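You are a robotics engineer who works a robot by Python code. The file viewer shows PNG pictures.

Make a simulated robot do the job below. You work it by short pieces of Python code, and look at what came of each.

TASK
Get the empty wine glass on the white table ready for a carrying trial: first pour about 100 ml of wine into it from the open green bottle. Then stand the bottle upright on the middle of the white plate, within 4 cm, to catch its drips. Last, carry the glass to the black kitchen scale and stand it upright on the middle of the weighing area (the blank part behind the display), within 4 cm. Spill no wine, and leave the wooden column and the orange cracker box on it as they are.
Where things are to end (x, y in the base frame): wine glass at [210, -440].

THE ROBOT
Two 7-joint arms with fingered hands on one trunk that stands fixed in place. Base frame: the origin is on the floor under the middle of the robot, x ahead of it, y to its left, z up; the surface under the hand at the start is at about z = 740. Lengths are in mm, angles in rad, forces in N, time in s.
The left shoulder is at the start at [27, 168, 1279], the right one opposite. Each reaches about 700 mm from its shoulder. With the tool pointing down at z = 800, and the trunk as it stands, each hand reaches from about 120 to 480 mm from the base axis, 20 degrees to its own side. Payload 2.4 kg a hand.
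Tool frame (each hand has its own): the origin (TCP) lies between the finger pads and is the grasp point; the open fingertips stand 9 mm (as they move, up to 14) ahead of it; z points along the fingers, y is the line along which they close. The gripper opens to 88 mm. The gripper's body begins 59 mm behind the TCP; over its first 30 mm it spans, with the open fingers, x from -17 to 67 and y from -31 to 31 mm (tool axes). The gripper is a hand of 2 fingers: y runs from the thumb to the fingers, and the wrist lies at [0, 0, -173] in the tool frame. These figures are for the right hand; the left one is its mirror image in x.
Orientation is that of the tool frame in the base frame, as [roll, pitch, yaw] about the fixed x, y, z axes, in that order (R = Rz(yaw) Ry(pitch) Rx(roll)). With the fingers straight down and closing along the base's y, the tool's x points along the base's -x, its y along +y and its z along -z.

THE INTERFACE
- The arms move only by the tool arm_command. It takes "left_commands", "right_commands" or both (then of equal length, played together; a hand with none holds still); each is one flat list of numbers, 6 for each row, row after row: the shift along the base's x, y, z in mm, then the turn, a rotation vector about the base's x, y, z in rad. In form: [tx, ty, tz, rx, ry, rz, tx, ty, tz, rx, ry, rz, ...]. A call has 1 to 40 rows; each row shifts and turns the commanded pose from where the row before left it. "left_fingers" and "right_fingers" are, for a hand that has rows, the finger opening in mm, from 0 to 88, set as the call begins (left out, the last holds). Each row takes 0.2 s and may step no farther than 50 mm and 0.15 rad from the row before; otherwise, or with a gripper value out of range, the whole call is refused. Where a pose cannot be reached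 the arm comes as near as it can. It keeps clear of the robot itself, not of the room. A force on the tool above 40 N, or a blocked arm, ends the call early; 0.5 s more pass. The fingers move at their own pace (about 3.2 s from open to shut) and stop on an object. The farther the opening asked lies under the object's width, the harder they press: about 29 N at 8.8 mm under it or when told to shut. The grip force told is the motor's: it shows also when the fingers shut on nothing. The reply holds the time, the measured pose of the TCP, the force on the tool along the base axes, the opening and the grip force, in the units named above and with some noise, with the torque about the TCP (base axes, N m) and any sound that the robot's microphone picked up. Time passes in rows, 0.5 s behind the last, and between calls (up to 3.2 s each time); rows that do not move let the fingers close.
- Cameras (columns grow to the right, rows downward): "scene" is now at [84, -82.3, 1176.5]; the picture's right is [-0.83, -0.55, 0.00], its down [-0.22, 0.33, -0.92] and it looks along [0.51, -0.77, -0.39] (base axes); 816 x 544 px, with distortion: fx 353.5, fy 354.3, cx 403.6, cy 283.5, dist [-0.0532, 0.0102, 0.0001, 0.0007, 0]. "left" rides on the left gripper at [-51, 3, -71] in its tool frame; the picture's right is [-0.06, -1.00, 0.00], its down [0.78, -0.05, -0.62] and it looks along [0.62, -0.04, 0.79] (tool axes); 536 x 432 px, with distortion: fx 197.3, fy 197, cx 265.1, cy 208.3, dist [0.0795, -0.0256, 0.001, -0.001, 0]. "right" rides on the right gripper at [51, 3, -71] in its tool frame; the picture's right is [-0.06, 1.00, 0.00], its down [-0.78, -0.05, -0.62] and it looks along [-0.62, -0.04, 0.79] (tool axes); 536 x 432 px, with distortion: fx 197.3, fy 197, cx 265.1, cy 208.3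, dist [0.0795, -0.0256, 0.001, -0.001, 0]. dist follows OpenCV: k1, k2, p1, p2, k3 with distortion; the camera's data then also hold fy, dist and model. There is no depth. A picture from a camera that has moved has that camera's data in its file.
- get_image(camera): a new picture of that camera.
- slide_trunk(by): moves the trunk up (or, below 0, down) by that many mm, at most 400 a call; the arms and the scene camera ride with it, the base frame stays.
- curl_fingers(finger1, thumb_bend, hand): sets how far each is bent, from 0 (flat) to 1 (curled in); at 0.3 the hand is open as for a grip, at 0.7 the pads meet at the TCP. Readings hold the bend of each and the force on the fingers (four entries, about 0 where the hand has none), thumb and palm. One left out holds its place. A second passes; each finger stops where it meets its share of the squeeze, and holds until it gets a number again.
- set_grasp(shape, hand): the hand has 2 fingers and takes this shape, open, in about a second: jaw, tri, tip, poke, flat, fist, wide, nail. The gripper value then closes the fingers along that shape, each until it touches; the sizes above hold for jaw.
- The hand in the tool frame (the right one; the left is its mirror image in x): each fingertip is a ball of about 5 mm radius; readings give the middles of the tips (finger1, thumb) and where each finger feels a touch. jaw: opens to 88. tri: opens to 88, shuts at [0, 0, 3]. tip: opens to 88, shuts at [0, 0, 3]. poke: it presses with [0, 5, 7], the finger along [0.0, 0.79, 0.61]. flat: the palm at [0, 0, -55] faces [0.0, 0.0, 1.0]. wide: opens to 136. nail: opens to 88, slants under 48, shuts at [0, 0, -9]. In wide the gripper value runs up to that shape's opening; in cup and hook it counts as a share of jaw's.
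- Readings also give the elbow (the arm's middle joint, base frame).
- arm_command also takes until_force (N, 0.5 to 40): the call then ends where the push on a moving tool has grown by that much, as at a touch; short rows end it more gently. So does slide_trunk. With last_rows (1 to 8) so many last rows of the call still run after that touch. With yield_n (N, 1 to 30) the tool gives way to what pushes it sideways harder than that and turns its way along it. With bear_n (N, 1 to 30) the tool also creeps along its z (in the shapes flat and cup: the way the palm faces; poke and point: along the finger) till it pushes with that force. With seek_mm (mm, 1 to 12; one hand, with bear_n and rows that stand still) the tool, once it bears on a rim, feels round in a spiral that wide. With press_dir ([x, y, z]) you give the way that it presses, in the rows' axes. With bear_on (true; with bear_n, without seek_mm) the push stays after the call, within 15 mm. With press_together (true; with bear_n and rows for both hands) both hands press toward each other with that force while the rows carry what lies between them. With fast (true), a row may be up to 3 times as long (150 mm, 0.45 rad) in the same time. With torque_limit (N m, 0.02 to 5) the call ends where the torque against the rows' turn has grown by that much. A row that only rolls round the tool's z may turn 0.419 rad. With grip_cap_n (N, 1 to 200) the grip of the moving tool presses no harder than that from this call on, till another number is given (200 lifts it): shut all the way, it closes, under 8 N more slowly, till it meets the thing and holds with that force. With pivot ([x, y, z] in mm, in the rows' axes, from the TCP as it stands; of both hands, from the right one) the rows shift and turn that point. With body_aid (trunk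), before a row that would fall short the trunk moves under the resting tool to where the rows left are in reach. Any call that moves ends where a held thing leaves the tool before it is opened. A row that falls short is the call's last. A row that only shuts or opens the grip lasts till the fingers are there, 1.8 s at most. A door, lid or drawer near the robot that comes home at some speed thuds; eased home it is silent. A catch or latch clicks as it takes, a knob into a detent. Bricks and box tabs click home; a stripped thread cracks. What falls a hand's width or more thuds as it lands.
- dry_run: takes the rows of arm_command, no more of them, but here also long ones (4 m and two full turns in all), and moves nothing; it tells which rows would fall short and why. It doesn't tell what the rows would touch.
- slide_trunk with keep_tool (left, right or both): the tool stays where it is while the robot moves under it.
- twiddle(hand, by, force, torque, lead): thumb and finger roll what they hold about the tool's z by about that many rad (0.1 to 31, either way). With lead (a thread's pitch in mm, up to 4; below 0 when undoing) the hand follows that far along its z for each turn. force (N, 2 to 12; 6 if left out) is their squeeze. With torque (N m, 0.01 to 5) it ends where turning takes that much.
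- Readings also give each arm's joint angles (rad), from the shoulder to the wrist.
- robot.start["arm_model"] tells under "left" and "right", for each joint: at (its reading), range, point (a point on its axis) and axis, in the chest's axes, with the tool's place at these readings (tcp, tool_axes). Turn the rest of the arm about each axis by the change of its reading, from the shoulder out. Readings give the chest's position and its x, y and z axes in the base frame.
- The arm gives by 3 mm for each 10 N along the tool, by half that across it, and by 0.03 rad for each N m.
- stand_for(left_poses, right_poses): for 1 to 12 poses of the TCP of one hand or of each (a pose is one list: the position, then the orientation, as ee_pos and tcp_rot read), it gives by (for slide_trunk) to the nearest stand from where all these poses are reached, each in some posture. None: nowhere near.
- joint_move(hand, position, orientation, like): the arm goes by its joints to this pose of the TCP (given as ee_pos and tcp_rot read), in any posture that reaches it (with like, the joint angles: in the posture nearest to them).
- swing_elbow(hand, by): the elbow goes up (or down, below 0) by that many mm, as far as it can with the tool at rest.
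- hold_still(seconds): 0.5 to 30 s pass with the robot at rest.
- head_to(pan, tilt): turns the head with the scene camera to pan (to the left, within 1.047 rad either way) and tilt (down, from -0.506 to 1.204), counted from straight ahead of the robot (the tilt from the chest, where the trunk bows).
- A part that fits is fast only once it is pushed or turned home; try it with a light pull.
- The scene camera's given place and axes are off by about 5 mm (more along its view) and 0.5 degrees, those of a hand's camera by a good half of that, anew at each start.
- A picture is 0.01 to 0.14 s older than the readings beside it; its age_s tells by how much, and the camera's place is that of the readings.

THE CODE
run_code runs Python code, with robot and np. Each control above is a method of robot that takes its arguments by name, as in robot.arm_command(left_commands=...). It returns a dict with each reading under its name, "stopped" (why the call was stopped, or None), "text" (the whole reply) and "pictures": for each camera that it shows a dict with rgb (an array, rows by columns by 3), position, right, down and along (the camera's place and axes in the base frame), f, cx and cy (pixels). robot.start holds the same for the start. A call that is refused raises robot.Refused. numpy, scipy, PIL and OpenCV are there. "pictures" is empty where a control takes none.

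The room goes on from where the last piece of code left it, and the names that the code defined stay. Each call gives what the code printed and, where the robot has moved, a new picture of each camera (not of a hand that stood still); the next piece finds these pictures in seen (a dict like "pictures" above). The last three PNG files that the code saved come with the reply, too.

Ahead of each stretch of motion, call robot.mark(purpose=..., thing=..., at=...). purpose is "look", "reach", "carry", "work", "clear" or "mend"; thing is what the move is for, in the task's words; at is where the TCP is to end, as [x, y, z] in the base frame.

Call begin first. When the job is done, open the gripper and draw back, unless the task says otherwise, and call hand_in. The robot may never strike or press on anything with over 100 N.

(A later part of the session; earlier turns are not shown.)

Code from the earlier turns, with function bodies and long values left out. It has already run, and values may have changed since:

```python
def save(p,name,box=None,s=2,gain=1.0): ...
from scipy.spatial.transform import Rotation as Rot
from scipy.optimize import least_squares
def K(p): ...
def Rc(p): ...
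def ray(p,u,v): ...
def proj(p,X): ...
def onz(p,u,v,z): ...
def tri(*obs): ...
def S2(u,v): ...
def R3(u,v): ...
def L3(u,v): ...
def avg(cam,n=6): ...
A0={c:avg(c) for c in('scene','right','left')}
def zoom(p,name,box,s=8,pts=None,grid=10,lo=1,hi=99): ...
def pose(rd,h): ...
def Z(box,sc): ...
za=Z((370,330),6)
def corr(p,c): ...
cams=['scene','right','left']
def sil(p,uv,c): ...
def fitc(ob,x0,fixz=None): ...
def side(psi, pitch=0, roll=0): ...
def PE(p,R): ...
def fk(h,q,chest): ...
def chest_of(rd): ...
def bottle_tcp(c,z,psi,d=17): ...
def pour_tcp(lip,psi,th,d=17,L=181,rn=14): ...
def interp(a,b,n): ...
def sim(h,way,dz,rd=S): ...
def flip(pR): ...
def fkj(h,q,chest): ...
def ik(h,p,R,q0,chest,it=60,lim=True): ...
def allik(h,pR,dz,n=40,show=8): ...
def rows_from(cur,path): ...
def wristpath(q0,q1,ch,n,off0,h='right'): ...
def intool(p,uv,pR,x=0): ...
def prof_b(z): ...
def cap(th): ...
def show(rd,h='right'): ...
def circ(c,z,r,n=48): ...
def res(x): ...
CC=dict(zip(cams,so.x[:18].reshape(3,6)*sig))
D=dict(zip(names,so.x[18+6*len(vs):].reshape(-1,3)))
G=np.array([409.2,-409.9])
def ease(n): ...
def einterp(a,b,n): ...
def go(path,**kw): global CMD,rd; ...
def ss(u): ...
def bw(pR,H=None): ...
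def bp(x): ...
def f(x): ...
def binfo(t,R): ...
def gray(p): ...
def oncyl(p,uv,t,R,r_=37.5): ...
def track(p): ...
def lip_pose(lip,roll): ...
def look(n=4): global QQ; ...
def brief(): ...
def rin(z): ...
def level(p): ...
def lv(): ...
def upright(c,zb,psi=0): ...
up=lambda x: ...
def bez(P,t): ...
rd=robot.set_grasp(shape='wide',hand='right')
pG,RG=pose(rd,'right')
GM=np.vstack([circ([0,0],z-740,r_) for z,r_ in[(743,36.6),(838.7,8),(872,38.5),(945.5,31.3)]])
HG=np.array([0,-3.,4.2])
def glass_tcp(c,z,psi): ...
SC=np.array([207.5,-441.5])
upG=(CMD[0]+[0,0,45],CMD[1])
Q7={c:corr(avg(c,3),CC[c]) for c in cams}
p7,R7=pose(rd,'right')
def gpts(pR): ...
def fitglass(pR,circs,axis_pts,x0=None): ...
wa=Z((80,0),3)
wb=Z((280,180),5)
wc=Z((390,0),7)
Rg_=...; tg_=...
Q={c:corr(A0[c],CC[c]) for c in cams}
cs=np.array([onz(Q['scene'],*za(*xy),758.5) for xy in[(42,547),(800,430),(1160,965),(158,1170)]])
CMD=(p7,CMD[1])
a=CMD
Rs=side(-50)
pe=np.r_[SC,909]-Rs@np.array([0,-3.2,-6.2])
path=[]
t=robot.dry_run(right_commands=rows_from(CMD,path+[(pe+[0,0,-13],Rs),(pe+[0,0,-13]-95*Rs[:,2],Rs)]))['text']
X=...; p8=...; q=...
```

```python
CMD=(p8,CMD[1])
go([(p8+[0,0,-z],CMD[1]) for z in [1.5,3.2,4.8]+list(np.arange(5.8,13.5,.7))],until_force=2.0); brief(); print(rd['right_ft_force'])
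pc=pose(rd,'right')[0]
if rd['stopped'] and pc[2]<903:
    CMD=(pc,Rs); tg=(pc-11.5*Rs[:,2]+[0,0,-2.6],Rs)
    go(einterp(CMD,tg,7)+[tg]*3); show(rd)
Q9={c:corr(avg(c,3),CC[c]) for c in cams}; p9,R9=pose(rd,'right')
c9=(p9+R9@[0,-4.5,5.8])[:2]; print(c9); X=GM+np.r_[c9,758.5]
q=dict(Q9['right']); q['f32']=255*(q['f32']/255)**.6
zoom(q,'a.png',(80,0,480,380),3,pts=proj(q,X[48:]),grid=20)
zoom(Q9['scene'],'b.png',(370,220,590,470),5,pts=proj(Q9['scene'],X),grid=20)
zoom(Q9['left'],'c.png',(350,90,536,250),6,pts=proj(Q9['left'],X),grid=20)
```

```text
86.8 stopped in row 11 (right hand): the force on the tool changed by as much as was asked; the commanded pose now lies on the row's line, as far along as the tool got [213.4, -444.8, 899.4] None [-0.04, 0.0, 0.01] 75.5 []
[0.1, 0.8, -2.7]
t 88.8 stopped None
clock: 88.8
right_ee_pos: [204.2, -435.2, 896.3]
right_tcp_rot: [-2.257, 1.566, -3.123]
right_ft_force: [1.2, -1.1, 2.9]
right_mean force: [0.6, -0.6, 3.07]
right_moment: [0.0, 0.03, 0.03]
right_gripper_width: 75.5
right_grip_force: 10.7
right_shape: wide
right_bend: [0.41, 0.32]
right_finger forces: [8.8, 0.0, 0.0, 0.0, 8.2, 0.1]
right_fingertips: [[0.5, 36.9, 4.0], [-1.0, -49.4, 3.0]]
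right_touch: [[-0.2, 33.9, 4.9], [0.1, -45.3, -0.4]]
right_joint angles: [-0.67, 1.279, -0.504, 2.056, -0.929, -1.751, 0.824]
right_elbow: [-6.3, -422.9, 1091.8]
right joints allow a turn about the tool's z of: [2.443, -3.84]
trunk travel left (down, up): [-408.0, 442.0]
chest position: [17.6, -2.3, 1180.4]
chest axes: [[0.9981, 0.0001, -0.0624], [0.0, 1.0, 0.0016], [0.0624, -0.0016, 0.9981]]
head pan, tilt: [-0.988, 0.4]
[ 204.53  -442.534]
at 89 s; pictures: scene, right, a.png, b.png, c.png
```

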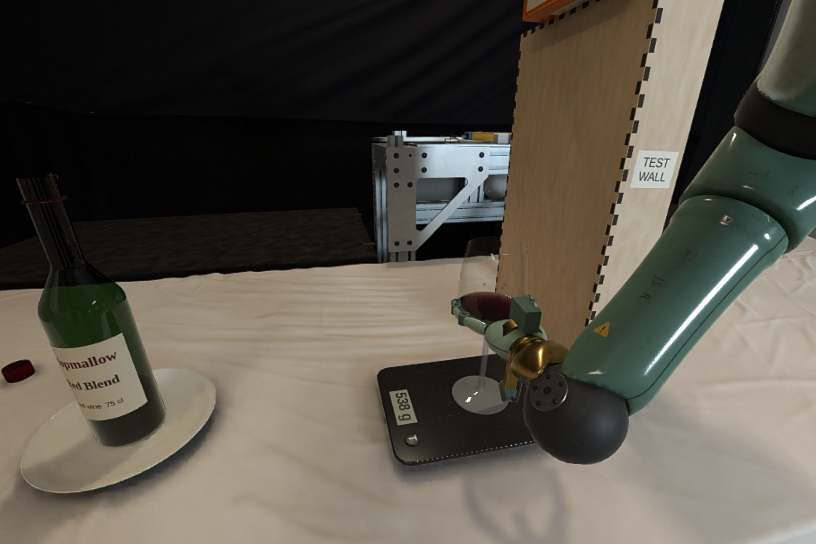

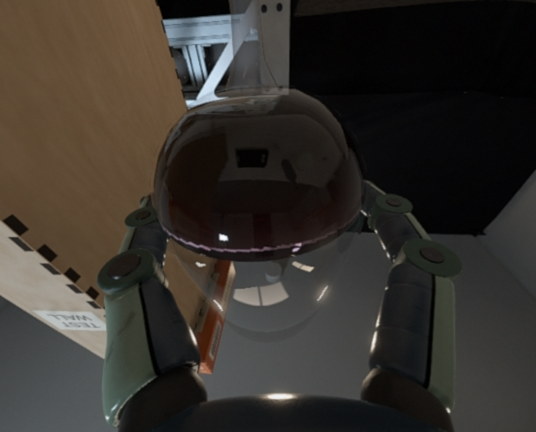

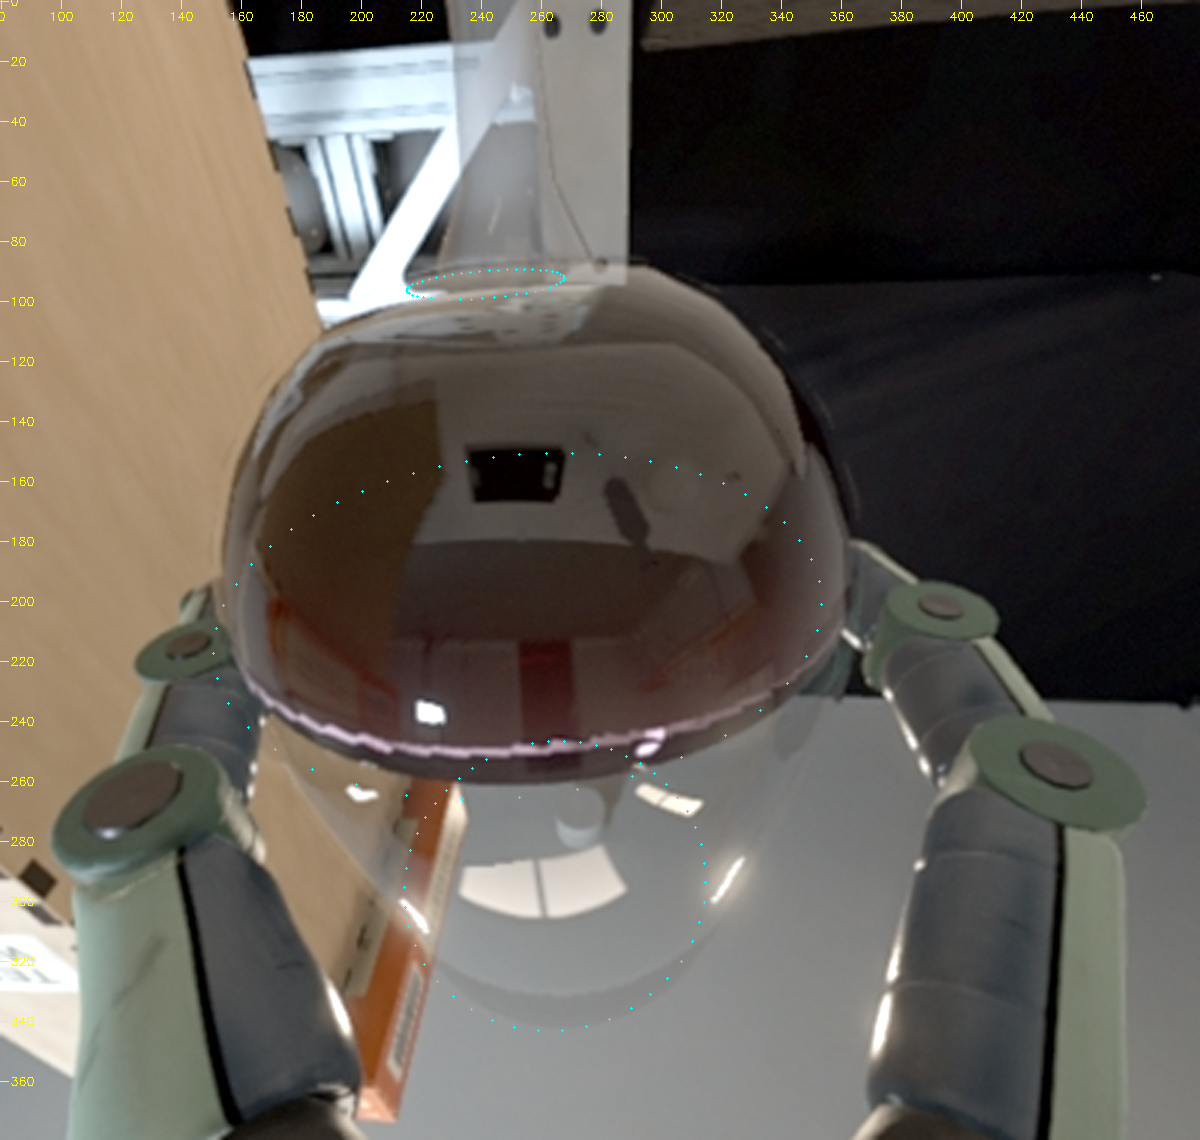

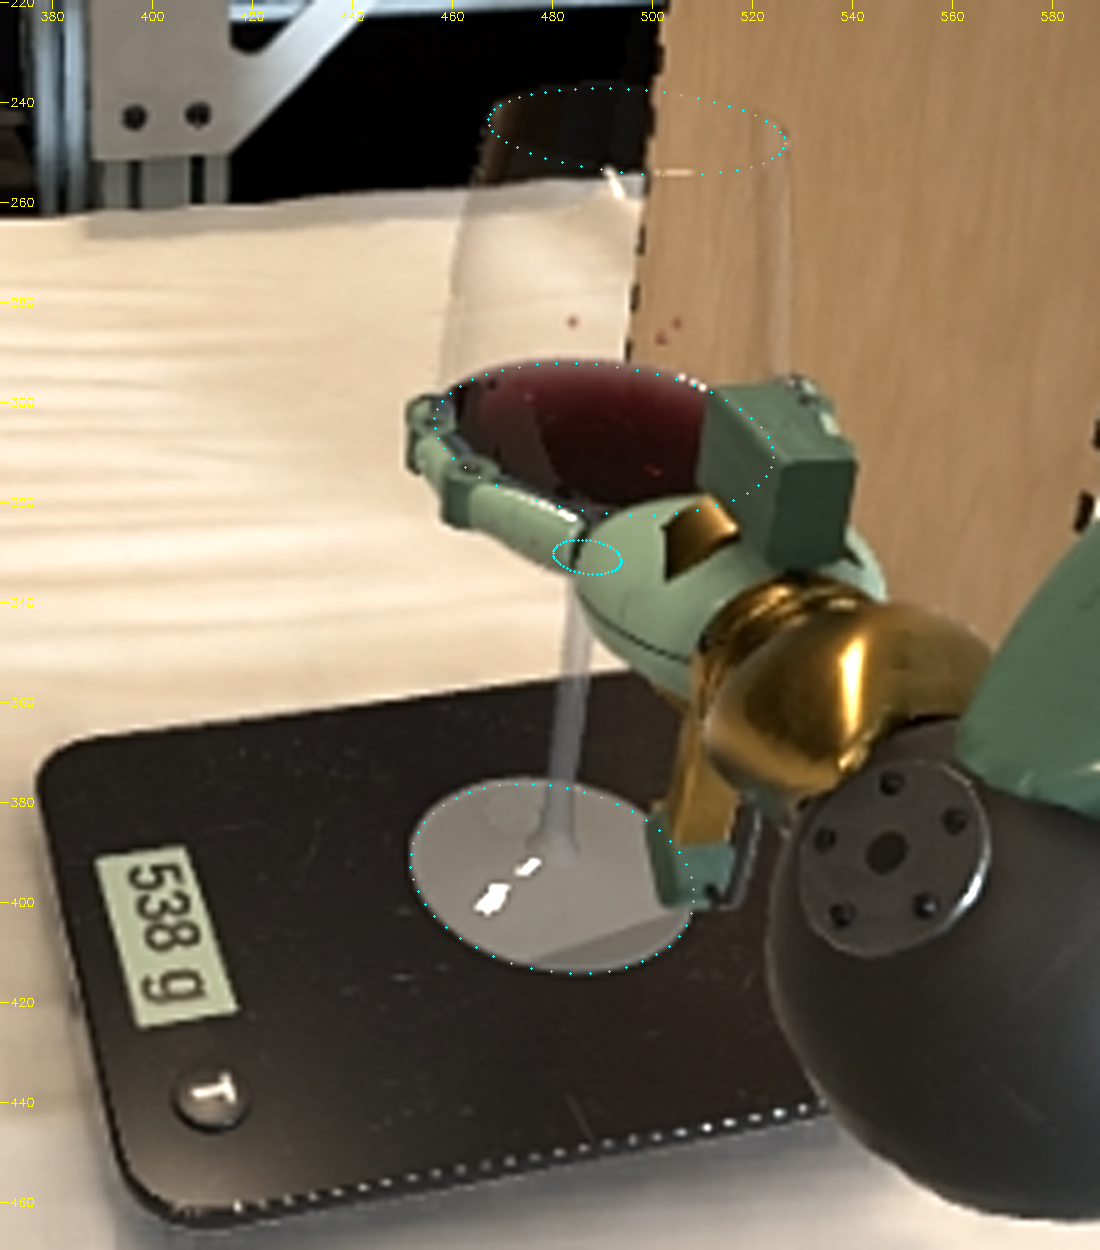

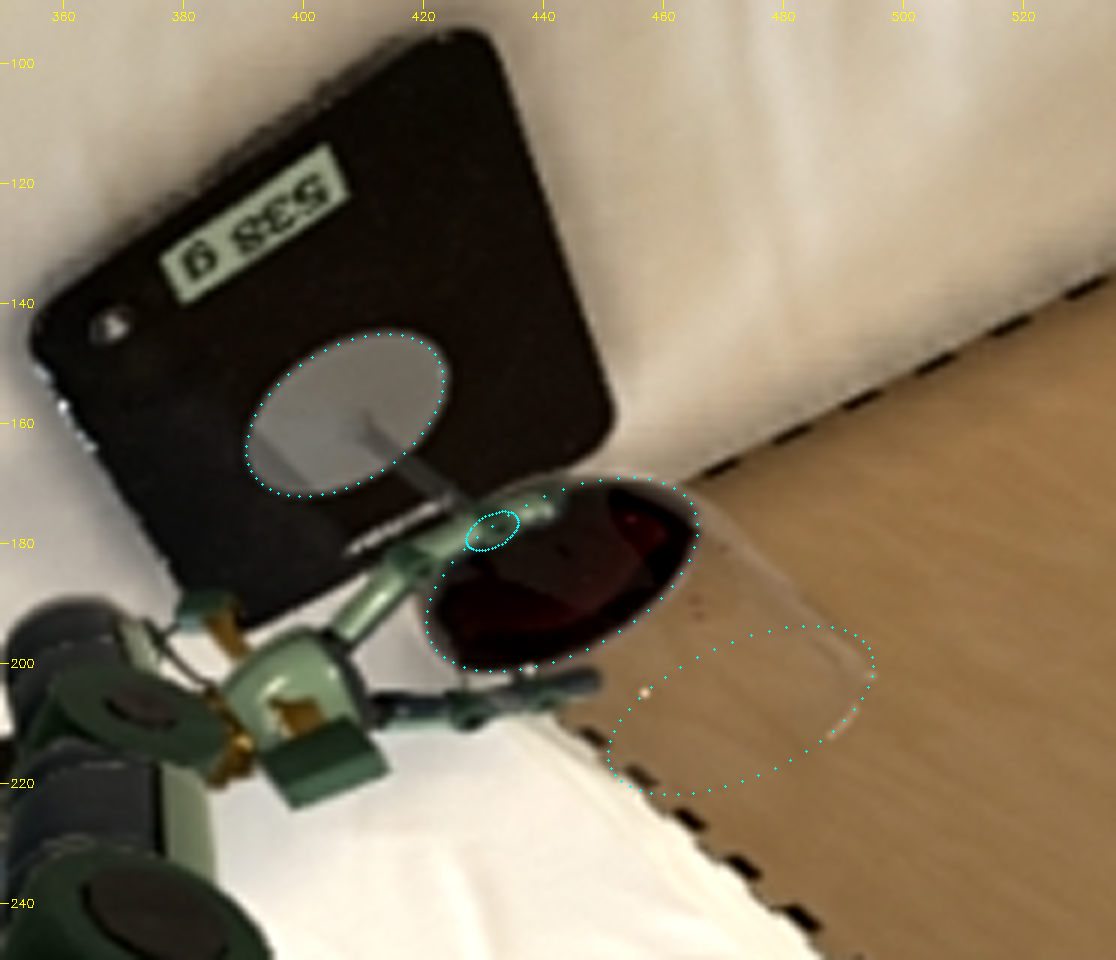

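```python
a=(CMD[0]+[0,0,.7],Rs); end=(a[0]-125*Rs[:,2]+[0,0,15],Rs)
t=robot.dry_run(right_commands=rows_from(CMD,[a]+einterp(a,end,10)))['text']; print(t)
robot.mark(purpose='clear',thing='wine glass',at=end[0].tolist())
go([a]*4,right_fingers=116); print(rd['right_gripper_width'],rd['right_finger forces'],rd['right_fingertips'])
if t.startswith('every') and rd['right_gripper_width']>98 and max(rd['right_finger forces'])<.5:
    go(einterp(a,end,10)); show(rd)
QF={c:corr(avg(c,3),CC[c]) for c in cams}
save(QF['scene'],'a.png',s=2,gain=1.3); save(QF['left'],'b.png',s=3,gain=1.3)
```

```text
every row is in reach
right fingertips at the last pose, as now bent (base frame): [[156.0, -319.0, 911.0], [90.0, -374.0, 911.0]]
119.5 [0.0, 0.0, 0.0, 0.1, 0.1, 0.0] [[-0.4, 62.9, -5.5], [0.1, -63.6, -5.6]]
t 94.2 stopped None
clock: 94.2
right_ee_pos: [124.4, -340.2, 911.7]
right_tcp_rot: [-2.47, 1.567, 2.947]
right_ft_force: [0.0, 0.1, 0.0]
right_moment: [-0.02, -0.01, -0.01]
right_gripper_width: 119.5
right_grip_force: 0.0
right_shape: wide
right_bend: [0.11, 0.01]
right_finger forces: [0.0, 0.0, 0.1, 0.1, 0.0, 0.1]
right_fingertips: [[-0.4, 62.9, -5.5], [0.1, -63.6, -5.6]]
right_joint angles: [-0.892, 0.97, -0.541, 2.272, -1.388, -1.883, 0.564]
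right_elbow: [-85.3, -382.4, 1063.5]
right joints allow a turn about the tool's z of: [2.443, -3.491]
trunk travel left (down, up): [-408.0, 442.0]
chest position: [17.2, -2.2, 1180.5]
chest axes: [[0.9981, 0.0001, -0.0622], [0.0, 1.0, 0.0014], [0.0622, -0.0014, 0.9981]]
head pan, tilt: [-0.988, 0.4]
at 94 s; pictures: scene, right, a.png, b.png
```

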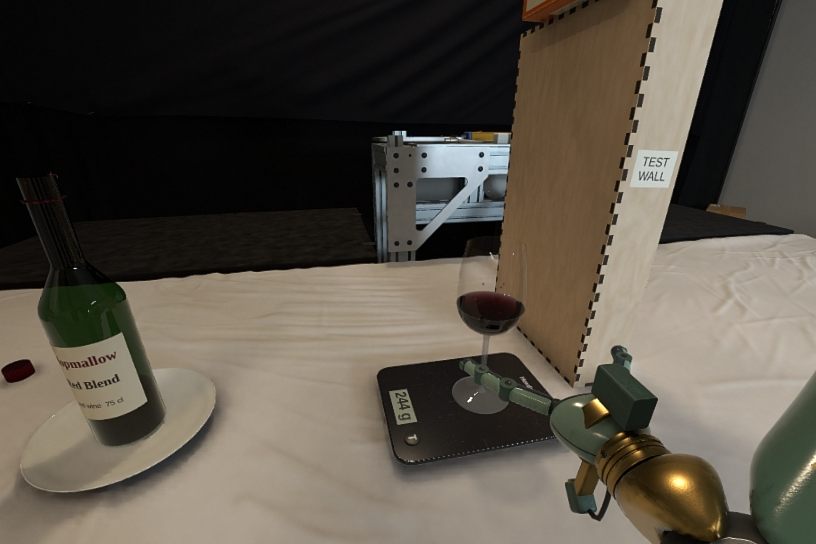

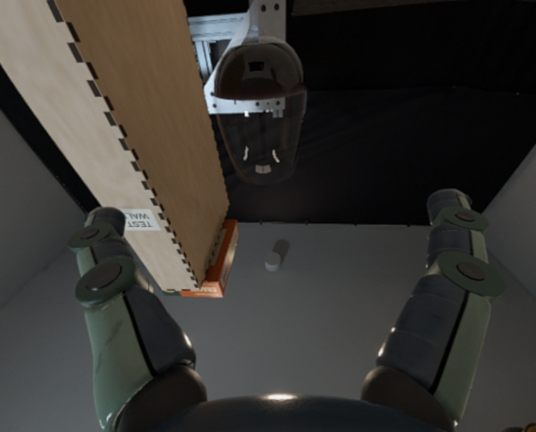

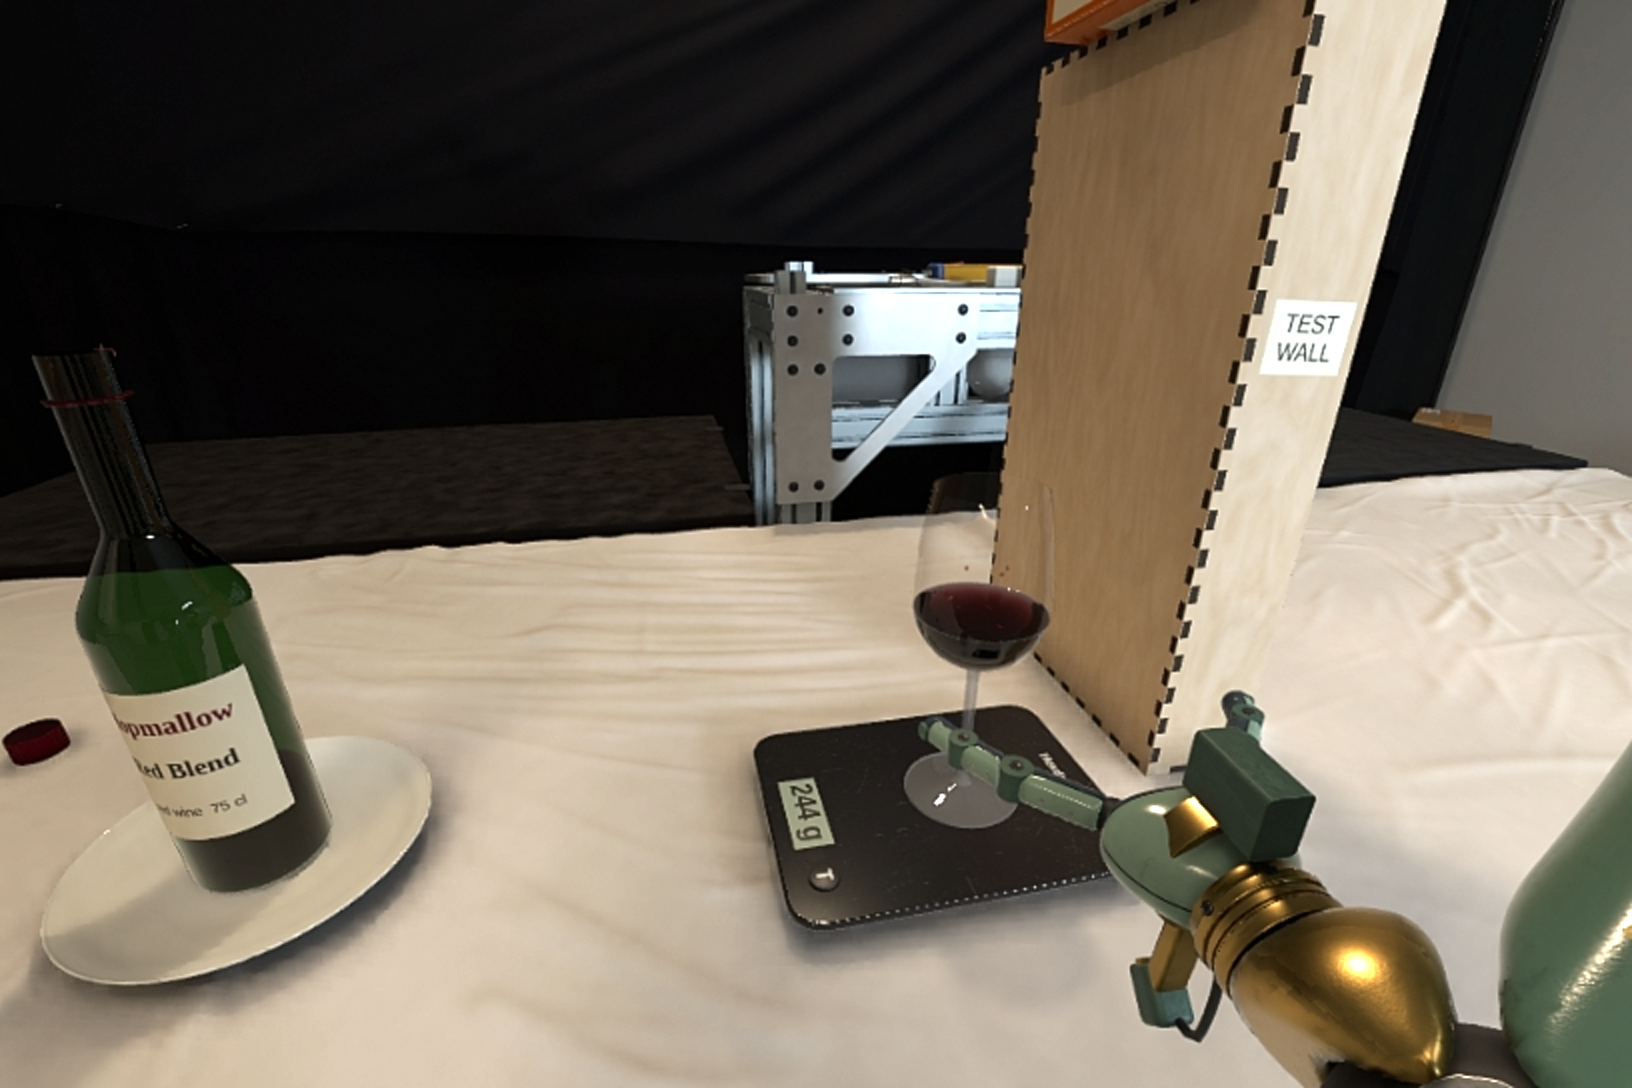

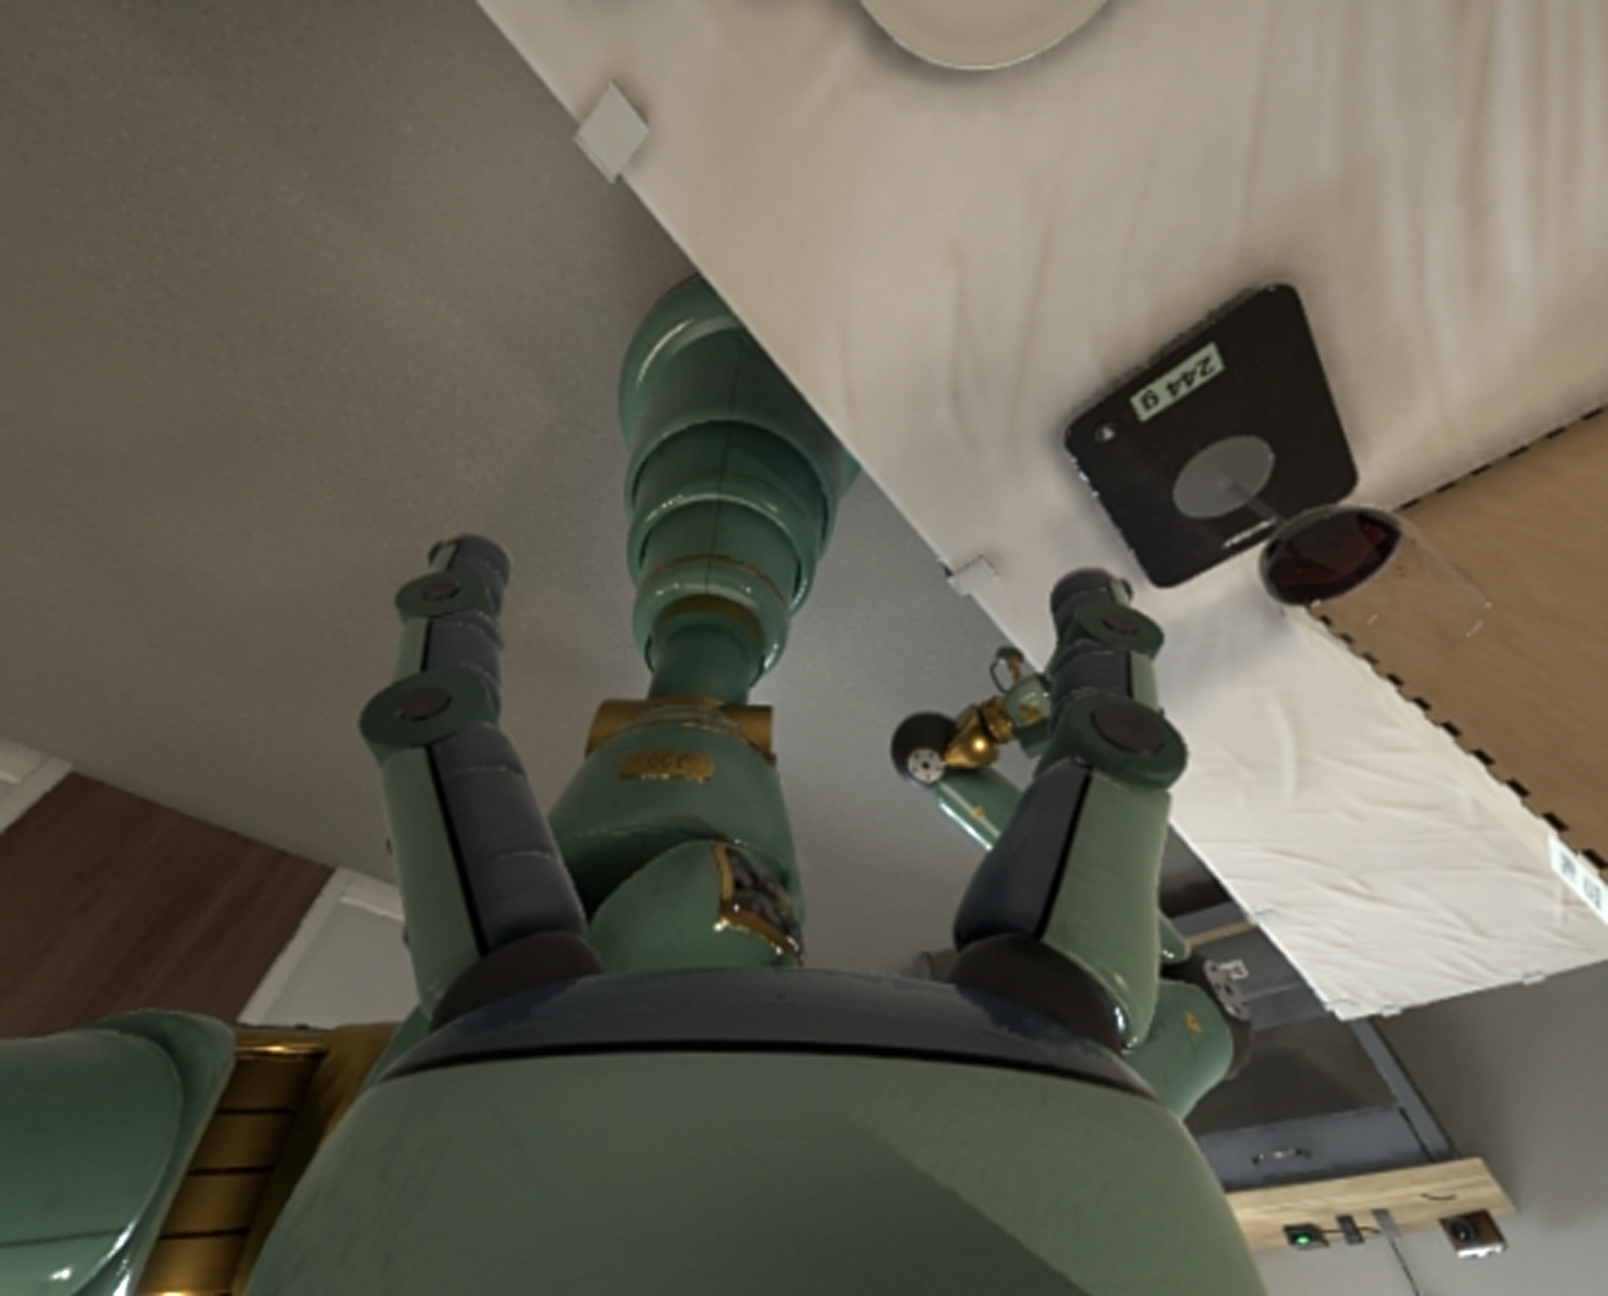

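Request:
hand_in()

```text
Handed in.
```

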